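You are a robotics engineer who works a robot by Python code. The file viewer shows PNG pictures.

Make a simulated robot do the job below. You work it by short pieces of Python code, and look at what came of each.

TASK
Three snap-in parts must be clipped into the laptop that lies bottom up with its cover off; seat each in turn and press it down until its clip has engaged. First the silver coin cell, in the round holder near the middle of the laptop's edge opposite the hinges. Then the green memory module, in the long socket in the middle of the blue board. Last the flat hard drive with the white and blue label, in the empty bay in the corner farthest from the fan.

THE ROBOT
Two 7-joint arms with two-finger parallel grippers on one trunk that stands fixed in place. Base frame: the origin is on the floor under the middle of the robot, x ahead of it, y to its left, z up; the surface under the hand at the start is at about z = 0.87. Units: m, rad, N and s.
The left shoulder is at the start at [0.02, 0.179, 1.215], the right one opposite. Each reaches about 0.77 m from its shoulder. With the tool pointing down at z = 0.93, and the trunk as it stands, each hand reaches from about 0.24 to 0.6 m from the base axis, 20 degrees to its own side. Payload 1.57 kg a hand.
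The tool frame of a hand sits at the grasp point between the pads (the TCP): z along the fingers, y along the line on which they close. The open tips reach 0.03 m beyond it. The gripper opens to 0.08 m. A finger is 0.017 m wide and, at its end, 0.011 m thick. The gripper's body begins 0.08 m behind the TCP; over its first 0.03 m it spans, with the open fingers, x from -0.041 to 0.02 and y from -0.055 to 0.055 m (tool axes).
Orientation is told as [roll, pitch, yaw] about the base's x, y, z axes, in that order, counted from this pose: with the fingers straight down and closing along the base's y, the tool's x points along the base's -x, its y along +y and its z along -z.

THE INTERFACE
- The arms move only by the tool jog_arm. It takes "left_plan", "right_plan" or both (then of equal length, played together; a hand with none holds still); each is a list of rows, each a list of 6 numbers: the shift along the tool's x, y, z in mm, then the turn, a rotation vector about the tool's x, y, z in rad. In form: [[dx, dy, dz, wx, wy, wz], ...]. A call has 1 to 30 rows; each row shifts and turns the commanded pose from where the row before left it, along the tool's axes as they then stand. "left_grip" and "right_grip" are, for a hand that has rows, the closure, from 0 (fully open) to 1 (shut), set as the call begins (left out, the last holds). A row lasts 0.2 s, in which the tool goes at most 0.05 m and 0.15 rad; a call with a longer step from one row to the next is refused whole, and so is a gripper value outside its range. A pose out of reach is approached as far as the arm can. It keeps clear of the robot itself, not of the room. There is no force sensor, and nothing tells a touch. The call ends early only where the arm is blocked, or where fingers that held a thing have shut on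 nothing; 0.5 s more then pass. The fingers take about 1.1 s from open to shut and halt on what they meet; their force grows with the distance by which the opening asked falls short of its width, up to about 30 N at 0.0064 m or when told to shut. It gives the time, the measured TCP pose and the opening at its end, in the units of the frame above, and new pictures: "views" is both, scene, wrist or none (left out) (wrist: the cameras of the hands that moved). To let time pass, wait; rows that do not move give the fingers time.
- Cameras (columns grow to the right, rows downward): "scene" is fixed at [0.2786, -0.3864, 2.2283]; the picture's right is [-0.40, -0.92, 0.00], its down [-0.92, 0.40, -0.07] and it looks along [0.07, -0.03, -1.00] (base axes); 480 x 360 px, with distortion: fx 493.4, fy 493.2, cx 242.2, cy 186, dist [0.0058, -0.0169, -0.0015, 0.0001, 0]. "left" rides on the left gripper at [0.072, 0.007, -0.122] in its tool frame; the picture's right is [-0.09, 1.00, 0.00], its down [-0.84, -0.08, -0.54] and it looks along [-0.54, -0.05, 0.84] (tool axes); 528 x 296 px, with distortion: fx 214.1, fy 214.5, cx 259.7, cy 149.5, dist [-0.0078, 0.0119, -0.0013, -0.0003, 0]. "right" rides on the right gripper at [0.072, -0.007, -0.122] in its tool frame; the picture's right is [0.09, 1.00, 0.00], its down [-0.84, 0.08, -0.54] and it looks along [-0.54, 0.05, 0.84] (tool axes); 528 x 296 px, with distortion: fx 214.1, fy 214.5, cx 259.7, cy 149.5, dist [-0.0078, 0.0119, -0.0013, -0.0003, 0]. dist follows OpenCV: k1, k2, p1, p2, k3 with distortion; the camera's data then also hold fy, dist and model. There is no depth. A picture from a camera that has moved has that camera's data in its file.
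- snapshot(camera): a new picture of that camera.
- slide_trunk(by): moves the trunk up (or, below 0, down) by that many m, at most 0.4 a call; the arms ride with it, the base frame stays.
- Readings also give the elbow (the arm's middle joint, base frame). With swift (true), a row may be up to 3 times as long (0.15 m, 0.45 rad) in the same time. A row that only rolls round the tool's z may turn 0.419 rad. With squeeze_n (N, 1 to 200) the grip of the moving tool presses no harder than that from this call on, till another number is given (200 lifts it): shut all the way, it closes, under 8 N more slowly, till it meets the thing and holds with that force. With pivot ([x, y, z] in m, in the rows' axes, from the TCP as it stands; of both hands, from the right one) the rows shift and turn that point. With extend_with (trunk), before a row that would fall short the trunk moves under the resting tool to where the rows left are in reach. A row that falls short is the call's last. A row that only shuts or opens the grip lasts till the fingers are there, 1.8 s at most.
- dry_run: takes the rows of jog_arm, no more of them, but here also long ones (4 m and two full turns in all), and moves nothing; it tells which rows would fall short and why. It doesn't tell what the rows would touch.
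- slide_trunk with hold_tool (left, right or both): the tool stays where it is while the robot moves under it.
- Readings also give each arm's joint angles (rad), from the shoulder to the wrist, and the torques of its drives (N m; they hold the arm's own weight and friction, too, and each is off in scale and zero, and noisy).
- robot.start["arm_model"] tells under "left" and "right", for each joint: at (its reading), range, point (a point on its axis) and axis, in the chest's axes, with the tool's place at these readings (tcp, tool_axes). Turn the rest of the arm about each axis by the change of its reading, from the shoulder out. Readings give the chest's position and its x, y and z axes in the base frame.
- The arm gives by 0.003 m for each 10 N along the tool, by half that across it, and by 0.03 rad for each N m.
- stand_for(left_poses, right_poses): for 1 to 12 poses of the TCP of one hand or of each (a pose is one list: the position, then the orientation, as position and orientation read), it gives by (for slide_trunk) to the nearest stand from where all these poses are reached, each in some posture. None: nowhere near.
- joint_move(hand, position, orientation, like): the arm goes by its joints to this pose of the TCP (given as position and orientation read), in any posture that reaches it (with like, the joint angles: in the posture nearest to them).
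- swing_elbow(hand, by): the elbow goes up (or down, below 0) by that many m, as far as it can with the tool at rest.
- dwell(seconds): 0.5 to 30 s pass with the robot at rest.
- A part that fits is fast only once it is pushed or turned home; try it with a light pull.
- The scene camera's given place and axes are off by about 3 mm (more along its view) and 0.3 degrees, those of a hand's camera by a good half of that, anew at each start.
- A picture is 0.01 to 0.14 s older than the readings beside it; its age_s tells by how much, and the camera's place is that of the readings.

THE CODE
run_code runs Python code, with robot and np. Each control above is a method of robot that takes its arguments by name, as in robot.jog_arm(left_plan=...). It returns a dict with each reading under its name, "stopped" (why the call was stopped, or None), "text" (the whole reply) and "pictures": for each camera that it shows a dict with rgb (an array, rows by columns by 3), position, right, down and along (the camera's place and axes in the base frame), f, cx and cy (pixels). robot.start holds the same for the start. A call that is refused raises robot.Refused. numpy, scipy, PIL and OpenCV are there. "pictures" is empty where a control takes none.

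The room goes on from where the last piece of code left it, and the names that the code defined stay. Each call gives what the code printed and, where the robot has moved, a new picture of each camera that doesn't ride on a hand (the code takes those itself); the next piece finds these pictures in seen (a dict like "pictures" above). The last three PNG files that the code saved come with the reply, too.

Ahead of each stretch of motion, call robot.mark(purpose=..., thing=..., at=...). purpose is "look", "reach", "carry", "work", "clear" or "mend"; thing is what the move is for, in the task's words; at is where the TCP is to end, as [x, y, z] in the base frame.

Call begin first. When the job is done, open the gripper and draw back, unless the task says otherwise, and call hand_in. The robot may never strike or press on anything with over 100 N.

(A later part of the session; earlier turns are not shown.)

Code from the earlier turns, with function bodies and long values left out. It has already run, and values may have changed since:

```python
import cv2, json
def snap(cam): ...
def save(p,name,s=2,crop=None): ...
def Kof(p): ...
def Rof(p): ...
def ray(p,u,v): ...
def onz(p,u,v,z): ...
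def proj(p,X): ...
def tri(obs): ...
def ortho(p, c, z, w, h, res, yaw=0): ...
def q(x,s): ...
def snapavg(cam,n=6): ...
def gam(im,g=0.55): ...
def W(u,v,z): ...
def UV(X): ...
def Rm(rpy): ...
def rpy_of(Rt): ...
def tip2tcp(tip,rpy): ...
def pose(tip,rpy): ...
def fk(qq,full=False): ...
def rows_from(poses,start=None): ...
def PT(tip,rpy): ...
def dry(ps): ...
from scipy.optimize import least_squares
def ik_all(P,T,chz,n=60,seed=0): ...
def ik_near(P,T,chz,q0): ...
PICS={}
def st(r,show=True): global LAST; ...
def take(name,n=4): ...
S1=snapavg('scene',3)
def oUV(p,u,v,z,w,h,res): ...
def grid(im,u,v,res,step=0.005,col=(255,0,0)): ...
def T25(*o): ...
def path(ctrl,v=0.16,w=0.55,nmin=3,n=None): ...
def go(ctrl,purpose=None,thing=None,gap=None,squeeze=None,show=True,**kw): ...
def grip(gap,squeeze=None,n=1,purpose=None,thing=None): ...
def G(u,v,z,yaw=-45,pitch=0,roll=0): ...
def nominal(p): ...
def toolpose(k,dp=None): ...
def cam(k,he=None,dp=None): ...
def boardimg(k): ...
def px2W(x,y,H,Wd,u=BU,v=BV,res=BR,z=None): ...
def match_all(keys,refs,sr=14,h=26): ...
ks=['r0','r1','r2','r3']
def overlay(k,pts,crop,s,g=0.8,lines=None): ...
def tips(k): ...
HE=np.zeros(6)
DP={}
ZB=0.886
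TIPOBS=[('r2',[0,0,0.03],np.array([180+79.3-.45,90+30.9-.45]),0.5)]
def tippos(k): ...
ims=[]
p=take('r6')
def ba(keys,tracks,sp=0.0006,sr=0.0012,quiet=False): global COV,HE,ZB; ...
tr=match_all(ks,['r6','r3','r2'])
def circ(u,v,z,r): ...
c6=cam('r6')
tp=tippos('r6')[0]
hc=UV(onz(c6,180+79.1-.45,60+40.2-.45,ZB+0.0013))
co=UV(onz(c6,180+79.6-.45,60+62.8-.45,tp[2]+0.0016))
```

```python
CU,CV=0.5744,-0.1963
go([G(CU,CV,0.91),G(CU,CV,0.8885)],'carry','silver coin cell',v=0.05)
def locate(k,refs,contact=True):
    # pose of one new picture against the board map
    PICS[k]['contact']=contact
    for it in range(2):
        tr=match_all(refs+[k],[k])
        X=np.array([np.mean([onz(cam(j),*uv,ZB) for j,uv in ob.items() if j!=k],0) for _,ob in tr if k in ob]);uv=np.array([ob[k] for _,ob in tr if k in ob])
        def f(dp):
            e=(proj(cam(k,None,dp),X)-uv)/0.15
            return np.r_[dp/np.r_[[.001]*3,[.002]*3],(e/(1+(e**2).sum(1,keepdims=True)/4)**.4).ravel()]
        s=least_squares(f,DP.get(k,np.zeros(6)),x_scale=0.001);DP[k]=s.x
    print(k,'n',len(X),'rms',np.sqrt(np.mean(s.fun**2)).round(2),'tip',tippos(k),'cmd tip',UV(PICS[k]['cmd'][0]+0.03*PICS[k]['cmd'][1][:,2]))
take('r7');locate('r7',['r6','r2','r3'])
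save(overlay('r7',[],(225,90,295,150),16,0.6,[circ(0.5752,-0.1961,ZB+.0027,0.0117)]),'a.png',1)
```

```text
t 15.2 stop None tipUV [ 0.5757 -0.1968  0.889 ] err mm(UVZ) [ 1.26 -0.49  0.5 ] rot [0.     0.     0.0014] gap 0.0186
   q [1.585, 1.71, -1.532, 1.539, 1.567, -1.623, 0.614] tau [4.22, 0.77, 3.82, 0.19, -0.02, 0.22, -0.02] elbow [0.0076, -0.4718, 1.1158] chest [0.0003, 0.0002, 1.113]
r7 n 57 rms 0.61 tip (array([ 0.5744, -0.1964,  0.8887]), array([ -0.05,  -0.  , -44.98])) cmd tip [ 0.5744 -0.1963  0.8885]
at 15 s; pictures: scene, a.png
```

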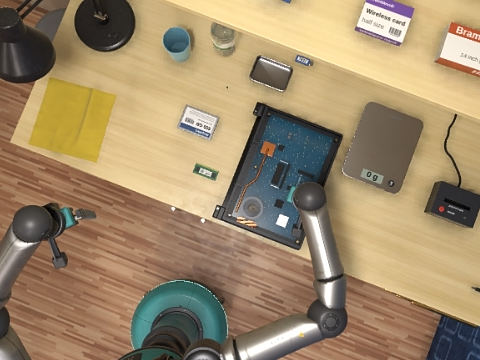

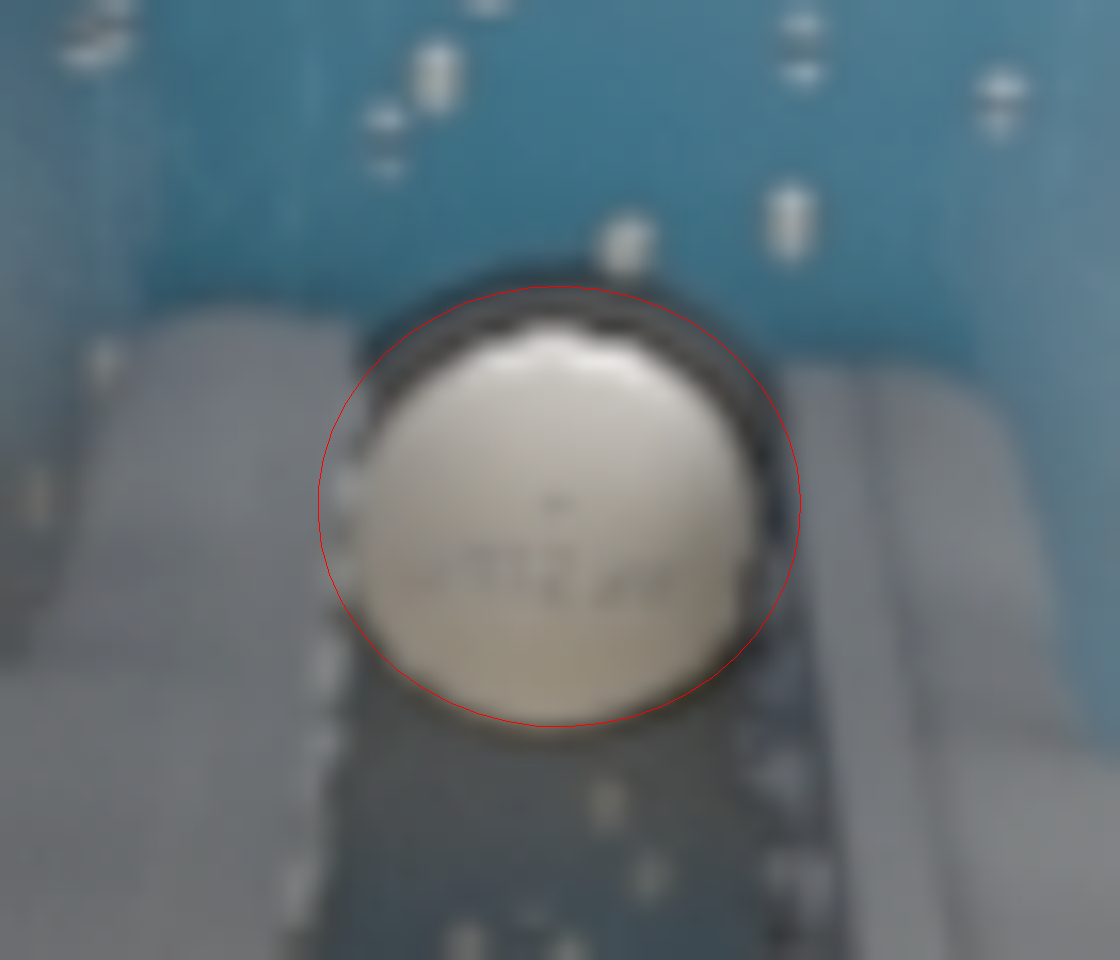

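```python
CU,CV=0.5742,-0.1961
go([G(CU,CV,0.8825)],'work','silver coin cell',v=0.02,n=5)
take('r8');locate('r8',['r6','r7','r2'])
save(np.hstack([overlay(k,[],(225,90,295,150),14,0.6,[circ(0.5752,-0.1961,ZB+.0027,0.0117)]) for k in ('r7','r8')]),'a.png',1)
```

```text
t 16.4 stop None tipUV [ 0.5758 -0.1968  0.8889] err mm(UVZ) [ 1.38 -0.76  6.4 ] rot [-0.0021 -0.0064 -0.0016] gap 0.0185
   q [1.581, 1.712, -1.531, 1.538, 1.569, -1.616, 0.613] tau [0.73, -0.39, 1.18, 0.68, 0.21, 0.51, -0.03] elbow [0.0062, -0.473, 1.1151] chest [-0.0016, 0.0006, 1.1144]
r8 n 59 rms 0.57 tip (array([ 0.5745, -0.1963,  0.8884]), array([  0.16,  -0.26, -45.03])) cmd tip [ 0.5742 -0.1961  0.8825]
at 16 s; pictures: scene, a.png
```

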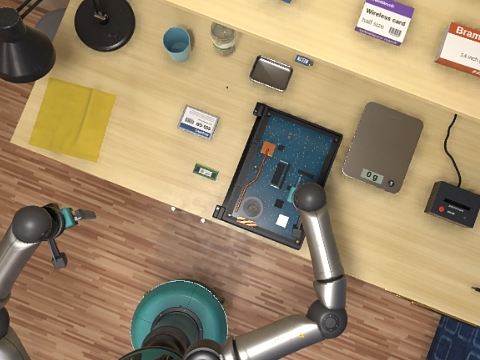

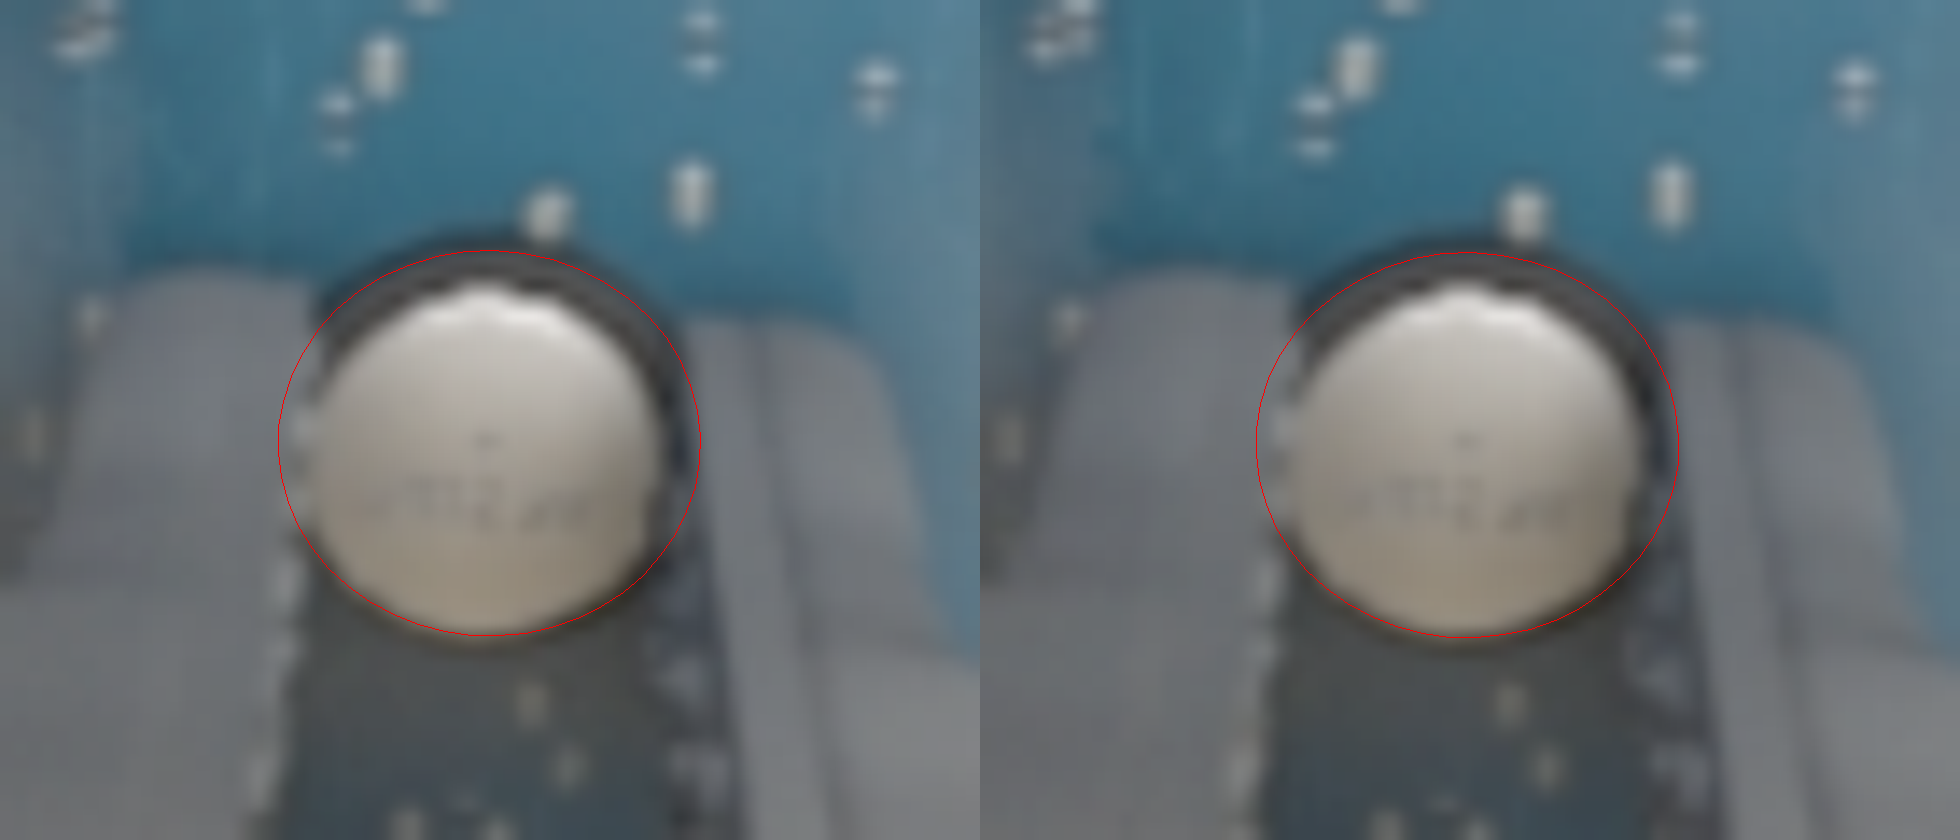

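```python
def sweep(k1,k2,u,v,w,h,zs,res=0.0002,sig=3):
    out=[]
    for z in zs:
        a=[cv2.GaussianBlur(oUV(cam(k),u,v,z,w,h,res).astype(np.float32).mean(2),(0,0),sig) for k in (k1,k2)]
        a=[x-cv2.GaussianBlur(x,(0,0),20) for x in a]
        out.append(np.corrcoef(a[0].ravel(),a[1].ravel())[0,1])
    i=int(np.argmax(out));return round(zs[i],5),round(out[i],3)
zs=np.arange(0.864,0.884,0.0001)
print('hdd label',sweep('r1','r6',0.678,0.112,0.034,0.05,zs),sweep('r3','r6',0.662,0.118,0.036,0.024,zs))
print('ram label',sweep('r2','r6',0.558,0.05,0.018,0.012,zs),'ram edge',sweep('r2','r6',0.56,0.033,0.008,0.03,zs))
print('screw',sweep('r2','r6',0.80,0.10,0.03,0.03,zs))
save(np.hstack([grid(gam(oUV(cam(k),0.675,0.07,0.870,0.1,0.29,0.0002),0.8),0.675,0.07,0.0002) for k in ('r2','r3','r6','r8')]),'b.png',1)
save(gam(PICS['r6']['rgb'],0.7),'a.png',9,(428,75,528,225))
save(gam(PICS['r8']['rgb'],0.6),'r.png',3)
```

```text
hdd label (np.float64(0.8768), np.float64(0.953)) (np.float64(0.876), np.float64(0.949))
ram label (np.float64(0.8729), np.float64(0.979)) ram edge (np.float64(0.8708), np.float64(0.969))
screw (np.float64(0.8807), np.float64(0.386))
at 16 s; pictures: b.png, a.png, r.png
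```

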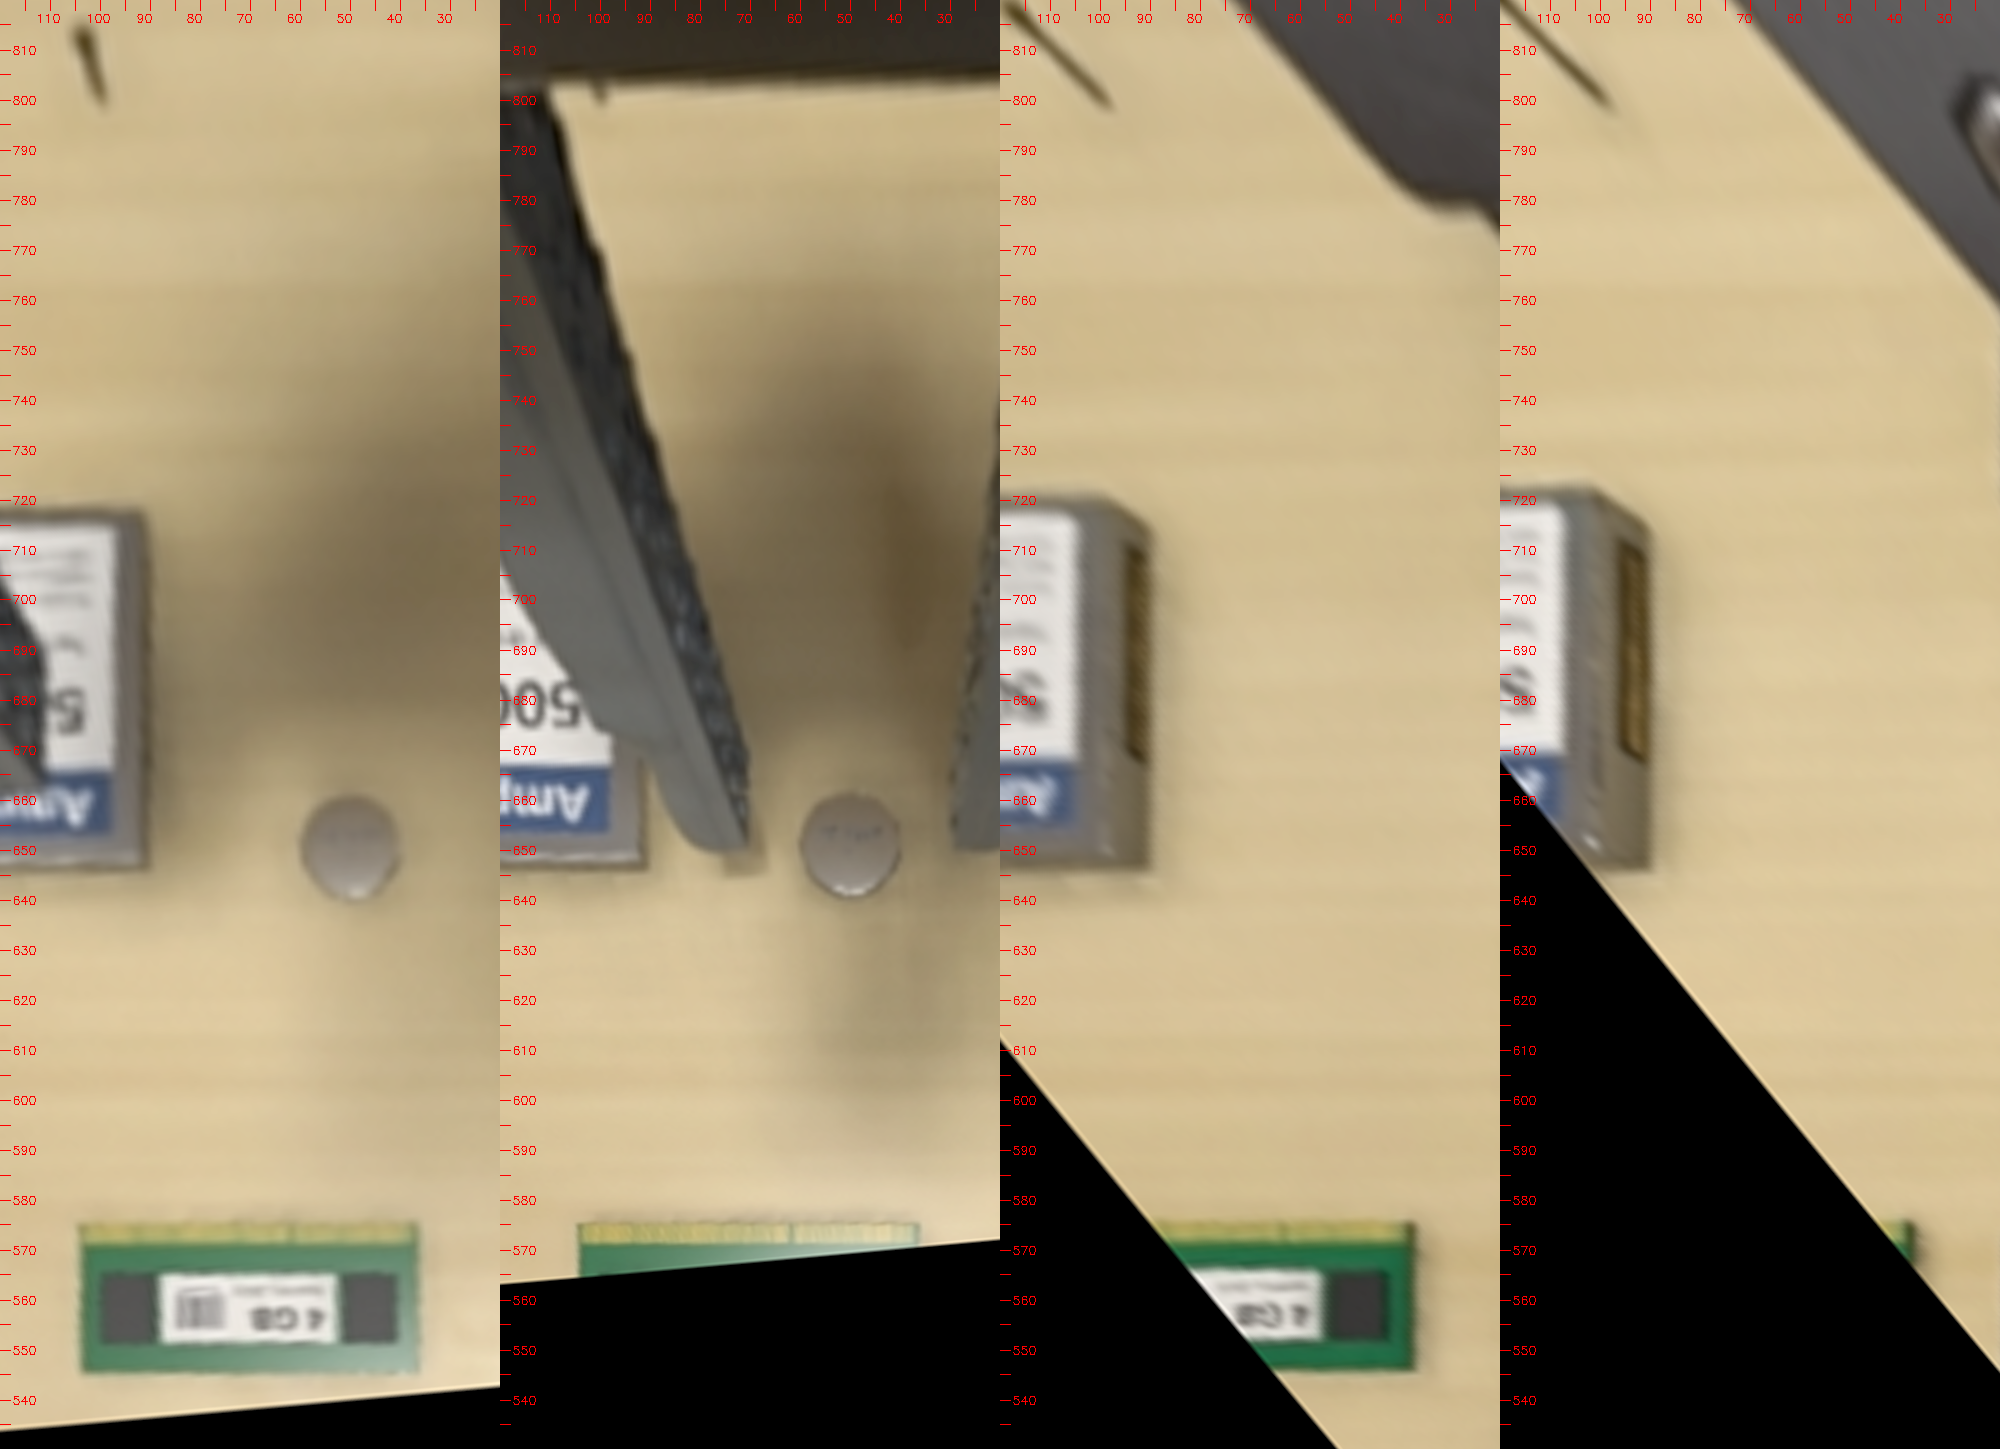

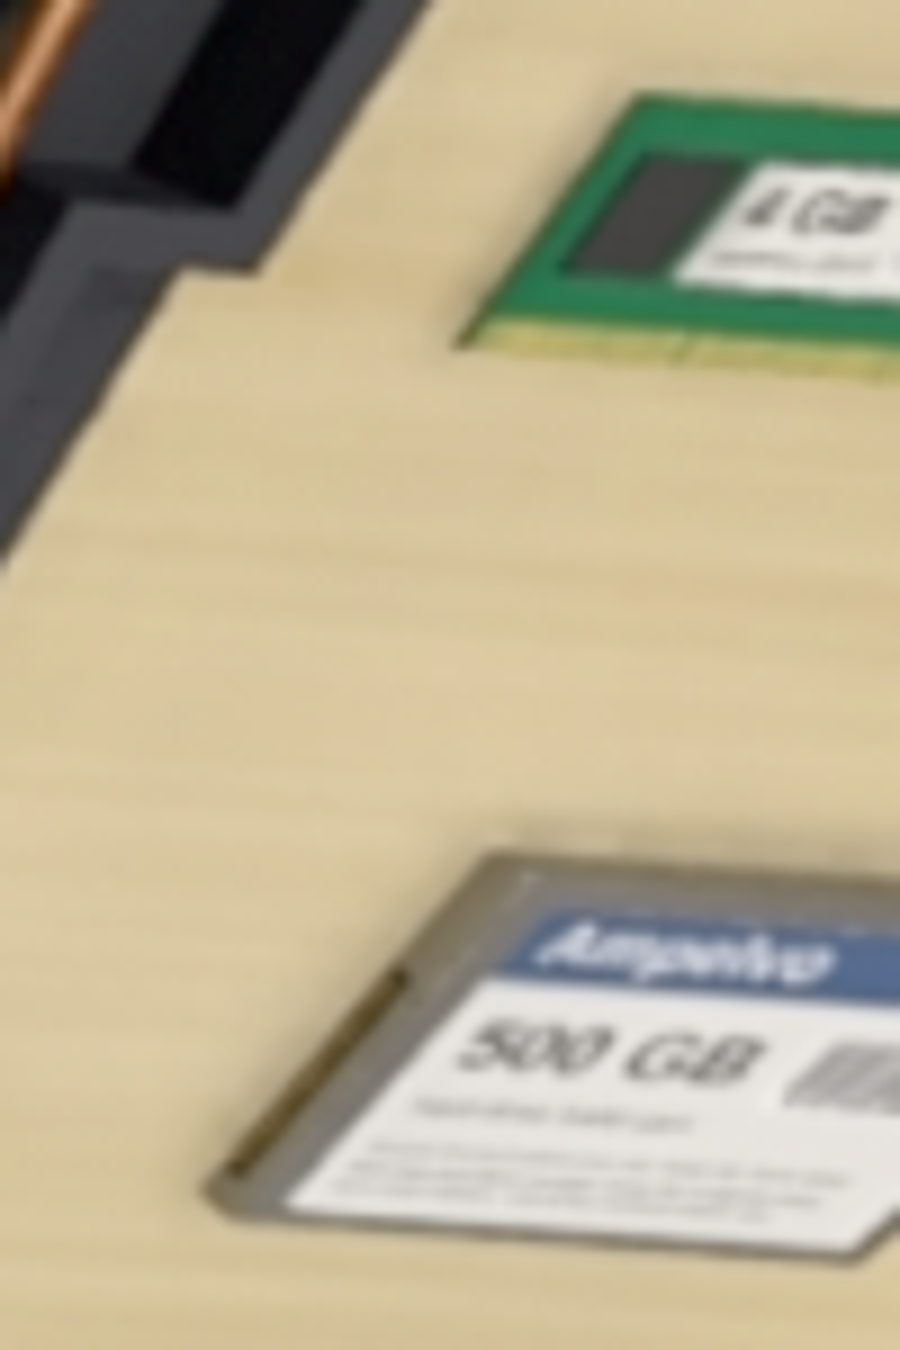

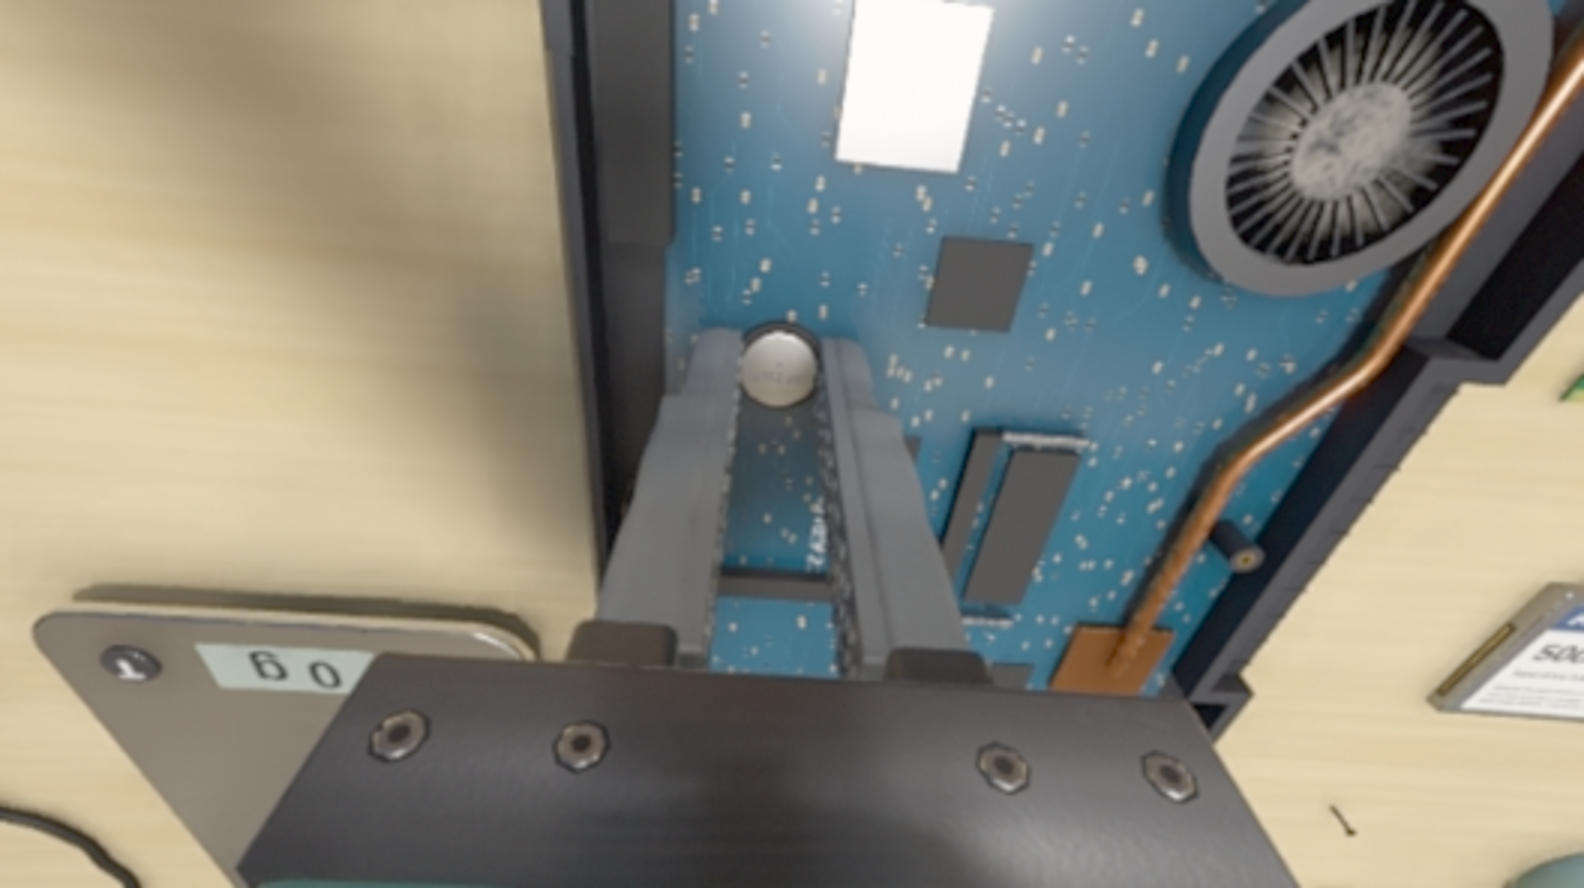

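```python
go([G(CU,CV,0.8902)],'work','silver coin cell',v=0.02,n=5)
take('r9');locate('r9',['r6','r7','r2'])
save(np.hstack([overlay(k,[],(225,90,295,150),14,0.6,[circ(0.5752,-0.1961,ZB+.0027,0.0117)]) for k in ('r8','r9')]),'a.png',1)
```

```text
t 17.7 stop None tipUV [ 0.5749 -0.1967  0.8894] err mm(UVZ) [ 0.68 -0.62 -0.8 ] rot [ 0.0007 -0.0007 -0.0006] gap 0.0186
   q [1.581, 1.71, -1.524, 1.539, 1.567, -1.628, 0.614] tau [4.42, 0.15, 4.39, 0.17, -0.01, 0.07, -0.08] elbow [0.0093, -0.472, 1.1131] chest [-0.0003, -0.0011, 1.1145]
r9 n 63 rms 0.56 tip (array([ 0.5744, -0.1965,  0.8897]), array([ -0.06,  -0.03, -45.  ])) cmd tip [ 0.5742 -0.1961  0.8902]
at 18 s; pictures: scene, a.png
```

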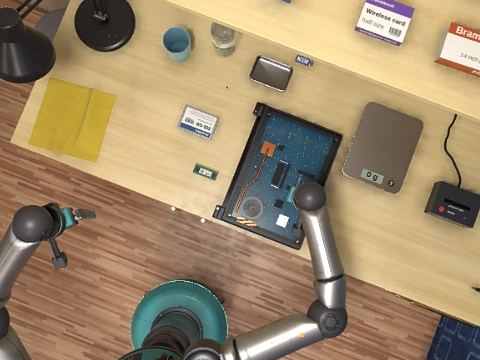

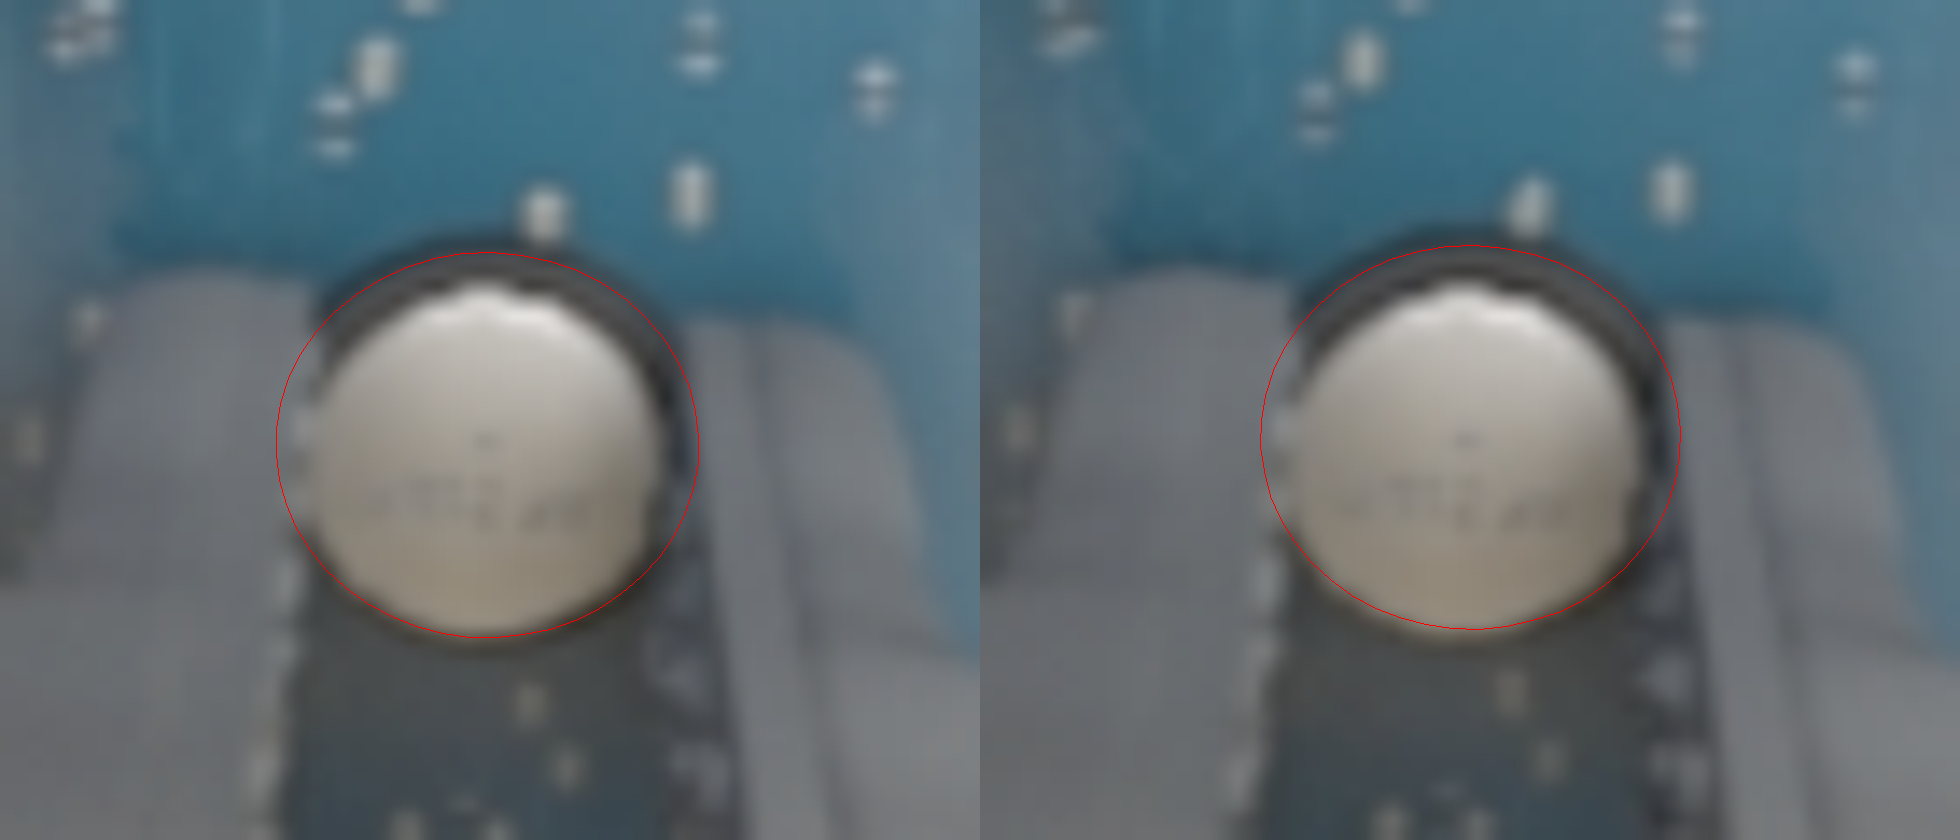

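```python
robot.mark(purpose='work',thing='silver coin cell',at=[float(x) for x in G(CU,CV,0.903)[0]])
grip(0.0,squeeze=3)
go([G(CU,CV,0.903)],v=0.03,n=5)
take('r10');locate('r10',['r6','r7','r2'],False)
save(np.hstack([overlay(k,[],(225,90,295,150),14,0.6,[circ(0.5752,-0.1961,ZB+.0027,0.0117)]) for k in ('r9','r10')]),'a.png',1)
```

```text
t 18.2 stop None tipUV [ 0.5749 -0.1967  0.8895] err mm(UVZ) [ 0.68 -0.62 -0.7 ] rot [ 0.0007 -0.0007 -0.0006] gap 0.0191
   q [1.581, 1.709, -1.524, 1.538, 1.567, -1.628, 0.614] tau [4.22, 0.17, 3.94, 0.28, -0.01, 0.14, -0.05] elbow [0.0093, -0.472, 1.1131] chest [-0.0003, -0.0011, 1.1145]
t 19.6 stop None tipUV [ 0.5731 -0.1969  0.9038] err mm(UVZ) [-1.09 -0.83  0.8 ] rot [ 0.0007 -0.0007 -0.0006] gap 0.019
   q [1.593, 1.707, -1.489, 1.539, 1.564, -1.676, 0.616] tau [4.53, -0.2, 3.79, 0.14, 0.01, 0.06, -0.12] elbow [0.0086, -0.4731, 1.1162] chest [-0.0003, -0.0011, 1.1145]
r10 n 63 rms 0.55 tip (array([ 0.5737, -0.196 ,  0.9029]), array([ -0.06,  -0.01, -44.99])) cmd tip [ 0.5742 -0.1961  0.903 ]
at 20 s; pictures: scene, a.png
```

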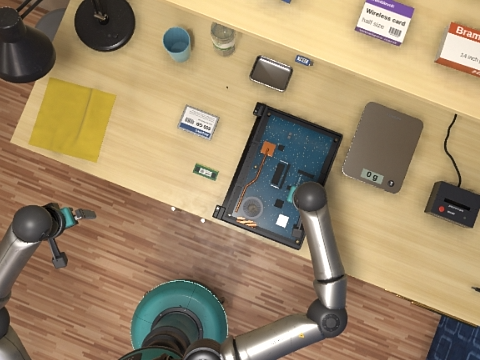

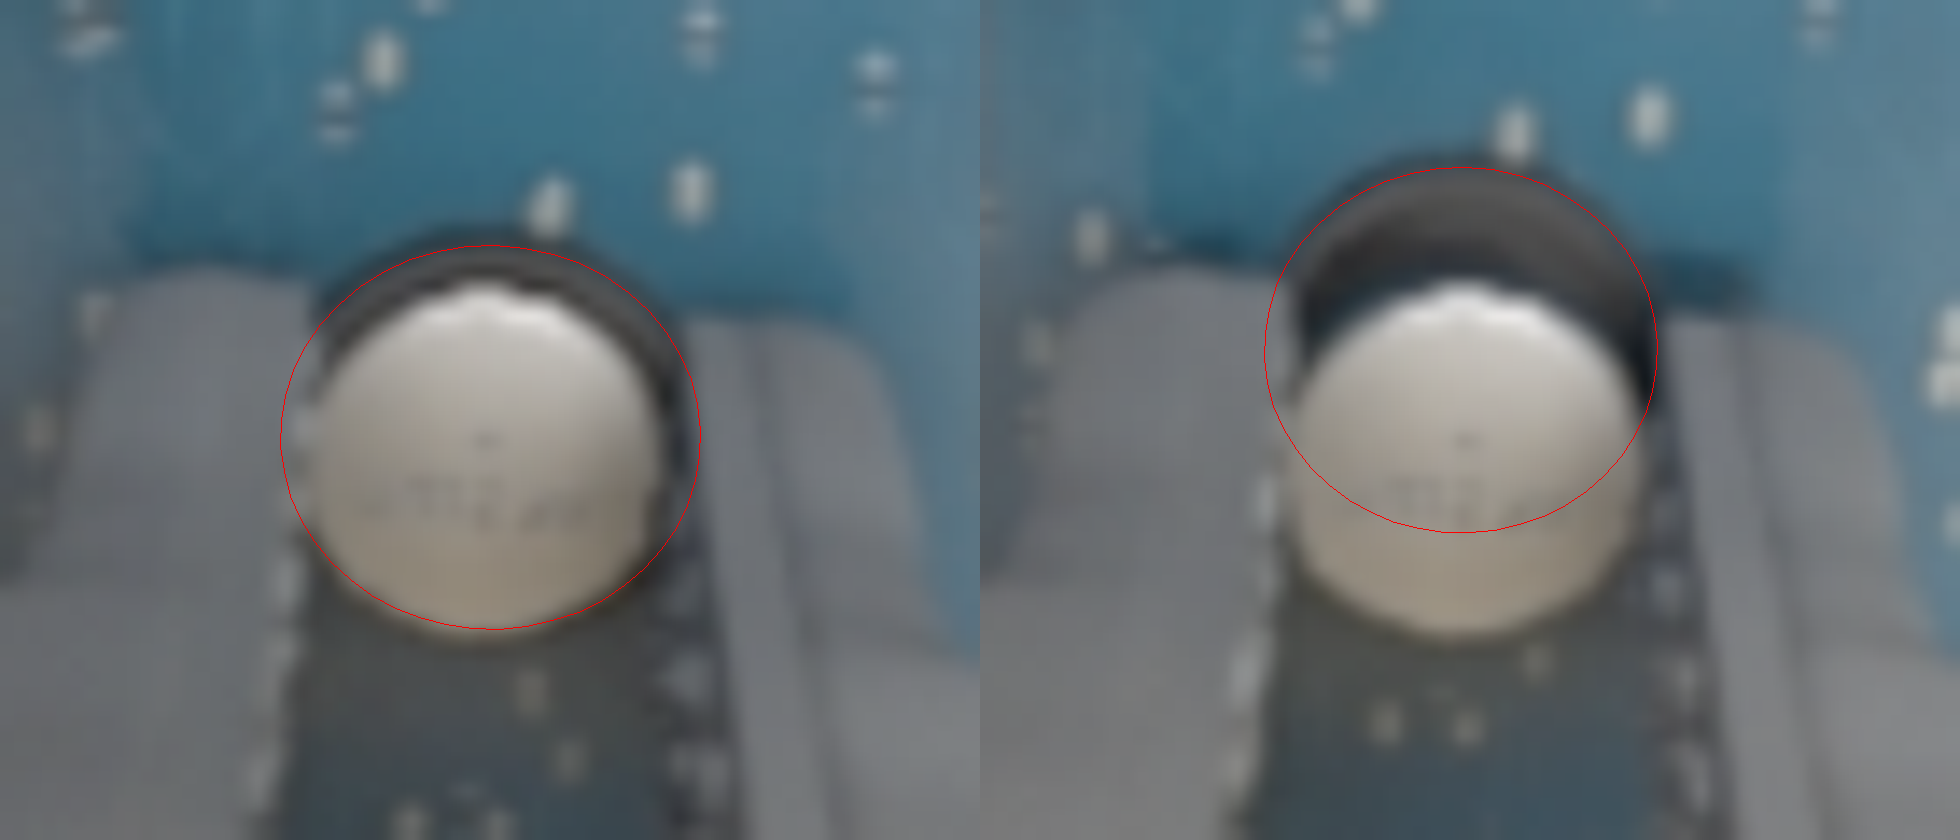

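```python
CU,CV=0.5741,-0.1960
go([G(CU,CV,0.8884)],'mend','silver coin cell',v=0.03,n=5)
grip(0.026,squeeze=200,purpose='work',thing='silver coin cell')
go([G(0.5750,-0.1961,0.897)],'work','silver coin cell',v=0.03,n=3)
take('r11');locate('r11',['r6','r7','r2'],False)
save(np.hstack([overlay(k,[],(225,90,295,150),14,0.6,[circ(0.5752,-0.1961,ZB+.0027,0.0117)]) for k in ('r7','r11')]),'a.png',1)
```

```text
t 21.0 stop None tipUV [ 0.5733 -0.1961  0.8895] err mm(UVZ) [-0.85 -0.08  1.1 ] rot [ 0.0007 -0.0007 -0.0006] gap 0.019
   q [1.569, 1.712, -1.517, 1.545, 1.569, -1.621, 0.618] tau [3.62, 0.9, 3.93, 0.22, 0.01, 0.19, -0.02] elbow [0.0092, -0.4727, 1.1148] chest [-0.0004, -0.0011, 1.1145]
t 21.6 stop None tipUV [ 0.5733 -0.1962  0.8893] err mm(UVZ) [-0.85 -0.22  0.9 ] rot [ 0.0007 -0.0007 -0.0006] gap 0.0263
   q [1.569, 1.712, -1.517, 1.545, 1.569, -1.621, 0.618] tau [3.99, 0.28, 4.29, 0.17, 0.02, 0.12, -0.07] elbow [0.0092, -0.4727, 1.1148] chest [-0.0003, -0.0011, 1.1145]
t 22.5 stop None tipUV [ 0.5752 -0.1974  0.8977] err mm(UVZ) [ 0.16 -1.32  0.7 ] rot [ 0.0007 -0.0007 -0.0006] gap 0.0263
   q [1.576, 1.705, -1.496, 1.532, 1.567, -1.651, 0.613] tau [4.33, 0.75, 4.2, 0.09, -0.02, 0.1, -0.09] elbow [0.0089, -0.4691, 1.1171] chest [-0.0003, -0.0011, 1.1145]
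r11 n 63 rms 0.57 tip (array([ 0.5752, -0.196 ,  0.8968]), array([ -0.01,  -0.01, -44.97])) cmd tip [ 0.575  -0.1961  0.897 ]
at 23 s; pictures: scene, a.png
```

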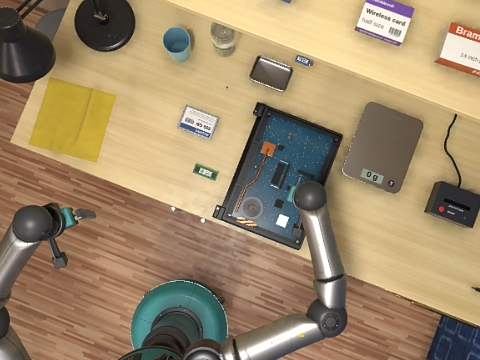

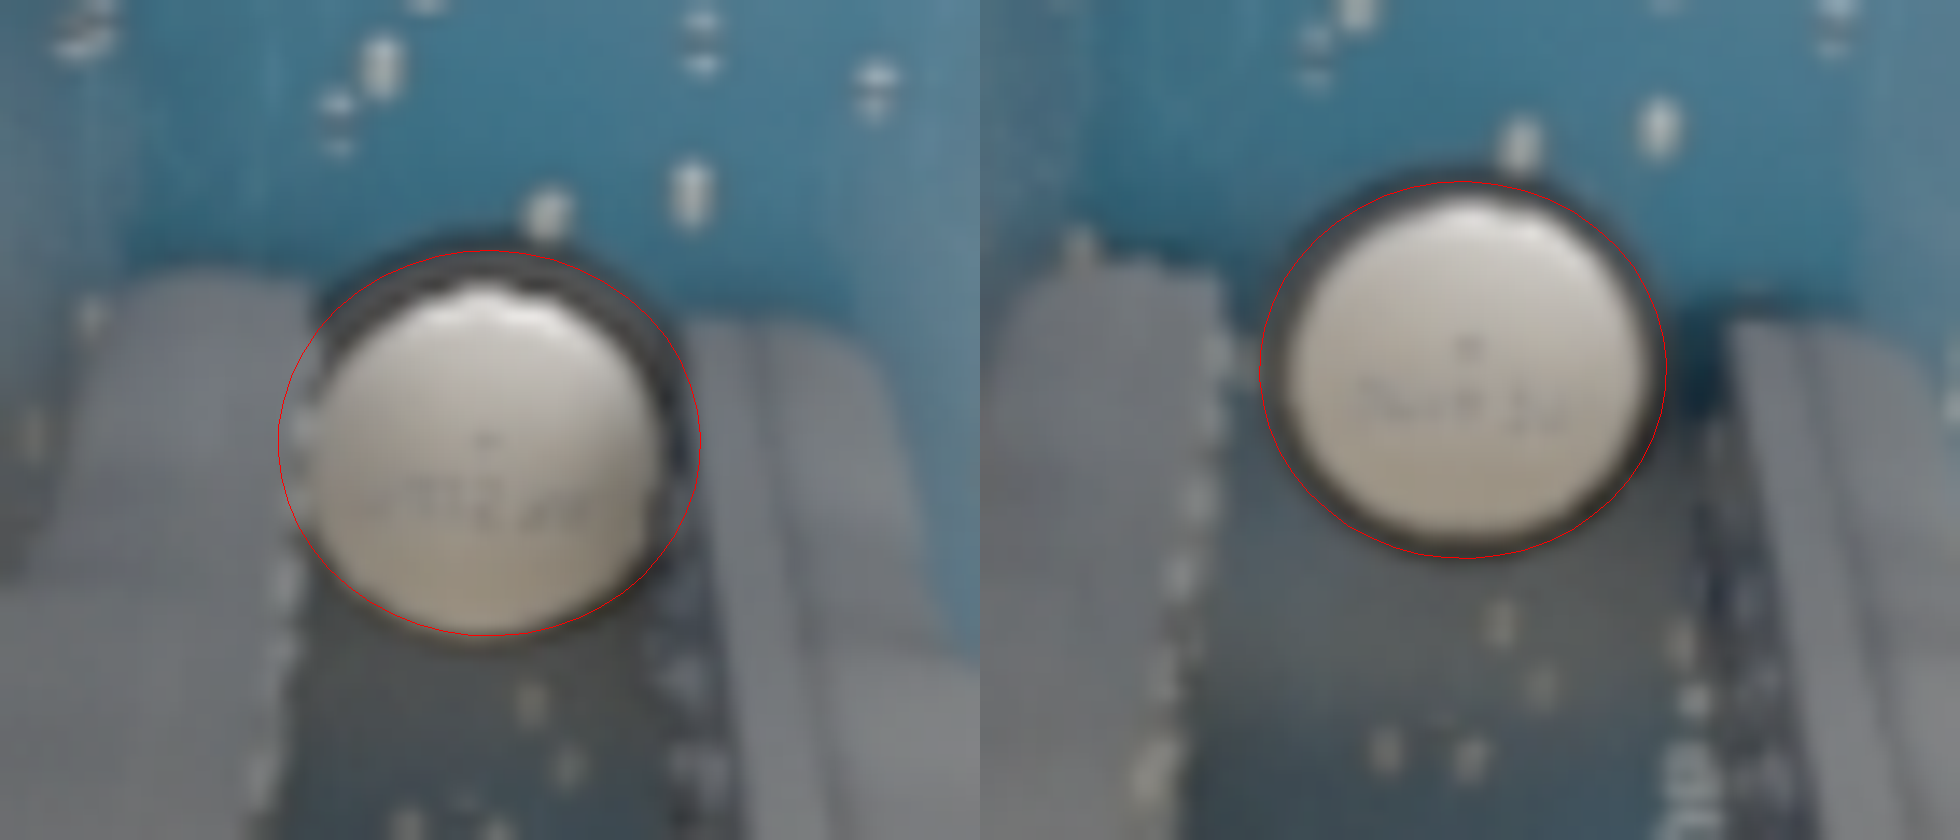

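```python
CU,CV=0.5751,-0.1960
grip(0.0,purpose='work',thing='silver coin cell')
go([G(CU,CV,0.8885)],'work','silver coin cell',v=0.02,n=4)
take('r12');locate('r12',['r6','r7','r2'])
go([G(CU,CV,0.880)],'work','silver coin cell',v=0.02,n=5)
take('r13');locate('r13',['r6','r7','r2'])
save(np.hstack([overlay(k,[],(225,90,295,150),14,0.6,[circ(0.5752,-0.1961,ZB+.0027,0.0117)]) for k in ('r12','r13')]),'a.png',1)
```

```text
t 23.3 stop None tipUV [ 0.5752 -0.1975  0.8978] err mm(UVZ) [ 0.16 -1.47  0.8 ] rot [ 0.0007 -0.0007 -0.0006] gap 0.0002
   q [1.576, 1.705, -1.496, 1.532, 1.567, -1.651, 0.613] tau [4.19, 0.61, 4.4, 0.25, -0.02, 0.15, -0.04] elbow [0.0089, -0.4691, 1.1171] chest [-0.0003, -0.0011, 1.1145]
t 24.3 stop None tipUV [ 0.5752 -0.1971  0.892 ] err mm(UVZ) [-0.08 -1.14  3.5 ] rot [-0.0035 -0.0035 -0.0006] gap 0.0002
   q [1.566, 1.709, -1.506, 1.536, 1.569, -1.625, 0.613] tau [1.47, 0.65, 2.36, 0.54, 0.28, -0.11, 0.02] elbow [0.0092, -0.4733, 1.1196] chest [-0.0005, -0.0008, 1.1147]
r12 n 64 rms 0.64 tip (array([ 0.5756, -0.1964,  0.8915]), array([  0.01,  -0.18, -44.99])) cmd tip [ 0.5751 -0.196   0.8885]
t 25.6 stop None tipUV [ 0.5752 -0.197   0.8918] err mm(UVZ) [-0.15 -1.07 11.8 ] rot [-0.0057 -0.0071 -0.0006] gap 0.0002
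   q [1.56, 1.709, -1.504, 1.532, 1.567, -1.618, 0.611] tau [-1.66, -1.7, -0.91, 0.39, 0.39, 0.52, -0.07] elbow [0.0092, -0.4733, 1.1196] chest [-0.0015, 0.0022, 1.1135]
r13 n 63 rms 0.62 tip (array([ 0.5756, -0.1964,  0.8914]), array([  0.09,  -0.61, -45.08])) cmd tip [ 0.5751 -0.196   0.88  ]
at 26 s; pictures: scene, a.png
```

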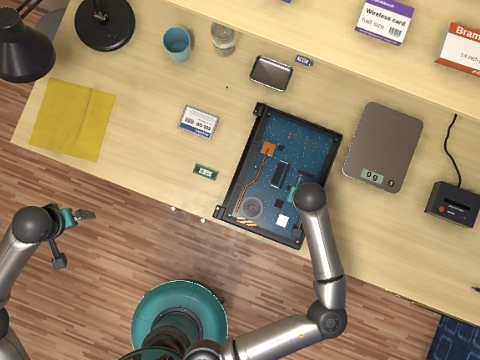

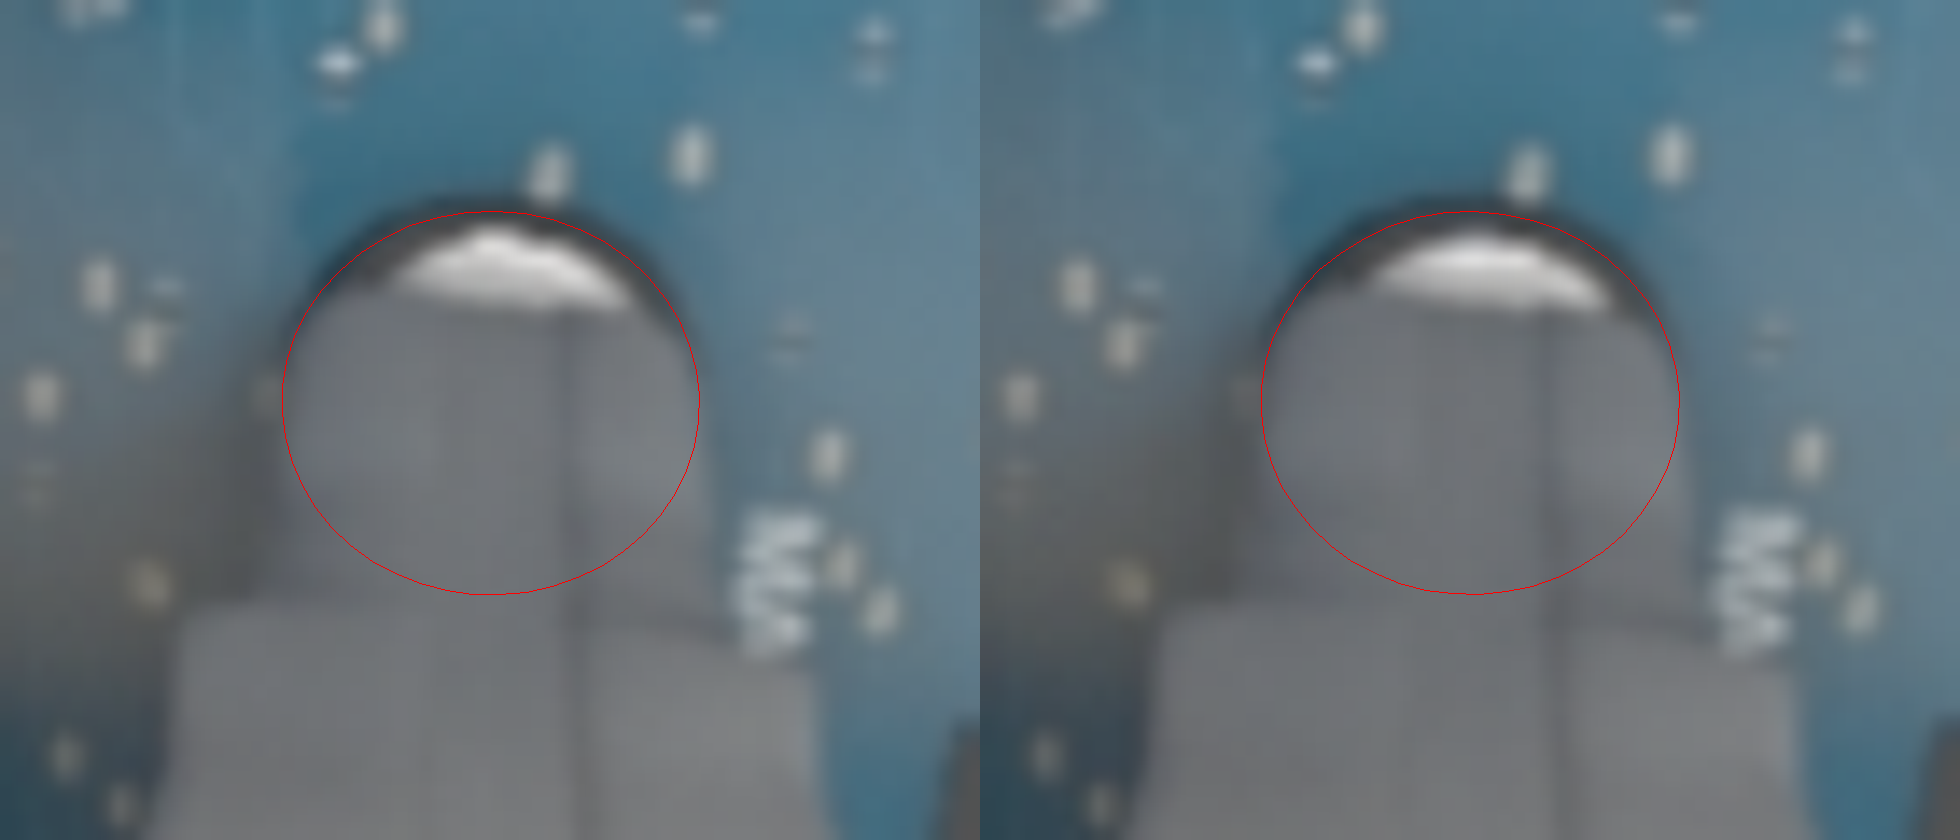

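```python
go([G(CU,CV,0.895)],'work','silver coin cell',v=0.04,n=4)
grip(0.025)
go([G(CU,CV+0.0001,0.8888)],'work','silver coin cell',v=0.03,n=3)
grip(0.0,squeeze=2)
take('r14');locate('r14',['r6','r7','r2'])
save(np.hstack([overlay(k,[],(225,90,295,150),14,0.6,[circ(0.5752,-0.1961,ZB+.0027,0.0117)]) for k in ('r11','r14')]),'a.png',1)
```

```text
t 26.9 stop None tipUV [ 0.5748 -0.1965  0.8947] err mm(UVZ) [-0.36 -0.43 -0.3 ] rot [-0.0021 -0.0007  0.0024] gap 0.0002
   q [1.562, 1.707, -1.489, 1.534, 1.569, -1.644, 0.613] tau [4.61, 0.24, 4.41, 0.0, 0.0, 0.04, -0.11] elbow [0.0067, -0.4709, 1.1131] chest [0.0003, 0.0002, 1.1132]
t 27.6 stop None tipUV [ 0.5749 -0.1964  0.8949] err mm(UVZ) [-0.29 -0.36 -0.1 ] rot [-0.0021 -0.0007  0.0024] gap 0.0252
   q [1.562, 1.707, -1.489, 1.534, 1.569, -1.644, 0.613] tau [4.2, 0.76, 4.17, 0.12, 0.04, 0.15, -0.03] elbow [0.0067, -0.4709, 1.1131] chest [0.0003, 0.0002, 1.1132]
t 28.4 stop None tipUV [ 0.574  -0.1963  0.8896] err mm(UVZ) [-1.14 -0.32  0.8 ] rot [-0.0021 -0.0007  0.0024] gap 0.0252
   q [1.552, 1.707, -1.501, 1.534, 1.571, -1.621, 0.613] tau [3.75, 1.6, 4.1, 0.5, 0.01, 0.13, -0.07] elbow [0.0086, -0.471, 1.1169] chest [0.0003, 0.0002, 1.1132]
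t 29.8 stop None tipUV [ 0.574  -0.1962  0.8898] err mm(UVZ) [-1.21 -0.25  1.  ] rot [-0.0028 -0.0014  0.0024] gap 0.0192
   q [1.552, 1.707, -1.499, 1.536, 1.571, -1.621, 0.613] tau [3.25, 0.88, 3.82, 0.45, 0.06, 0.18, -0.07] elbow [0.0086, -0.471, 1.1169] chest [0.0002, 0.0003, 1.1133]
r14 n 64 rms 0.56 tip (array([ 0.5752, -0.196 ,  0.89  ]), array([ -0.01,  -0.07, -44.96])) cmd tip [ 0.5751 -0.1959  0.8888]
at 30 s; pictures: scene, a.png
```

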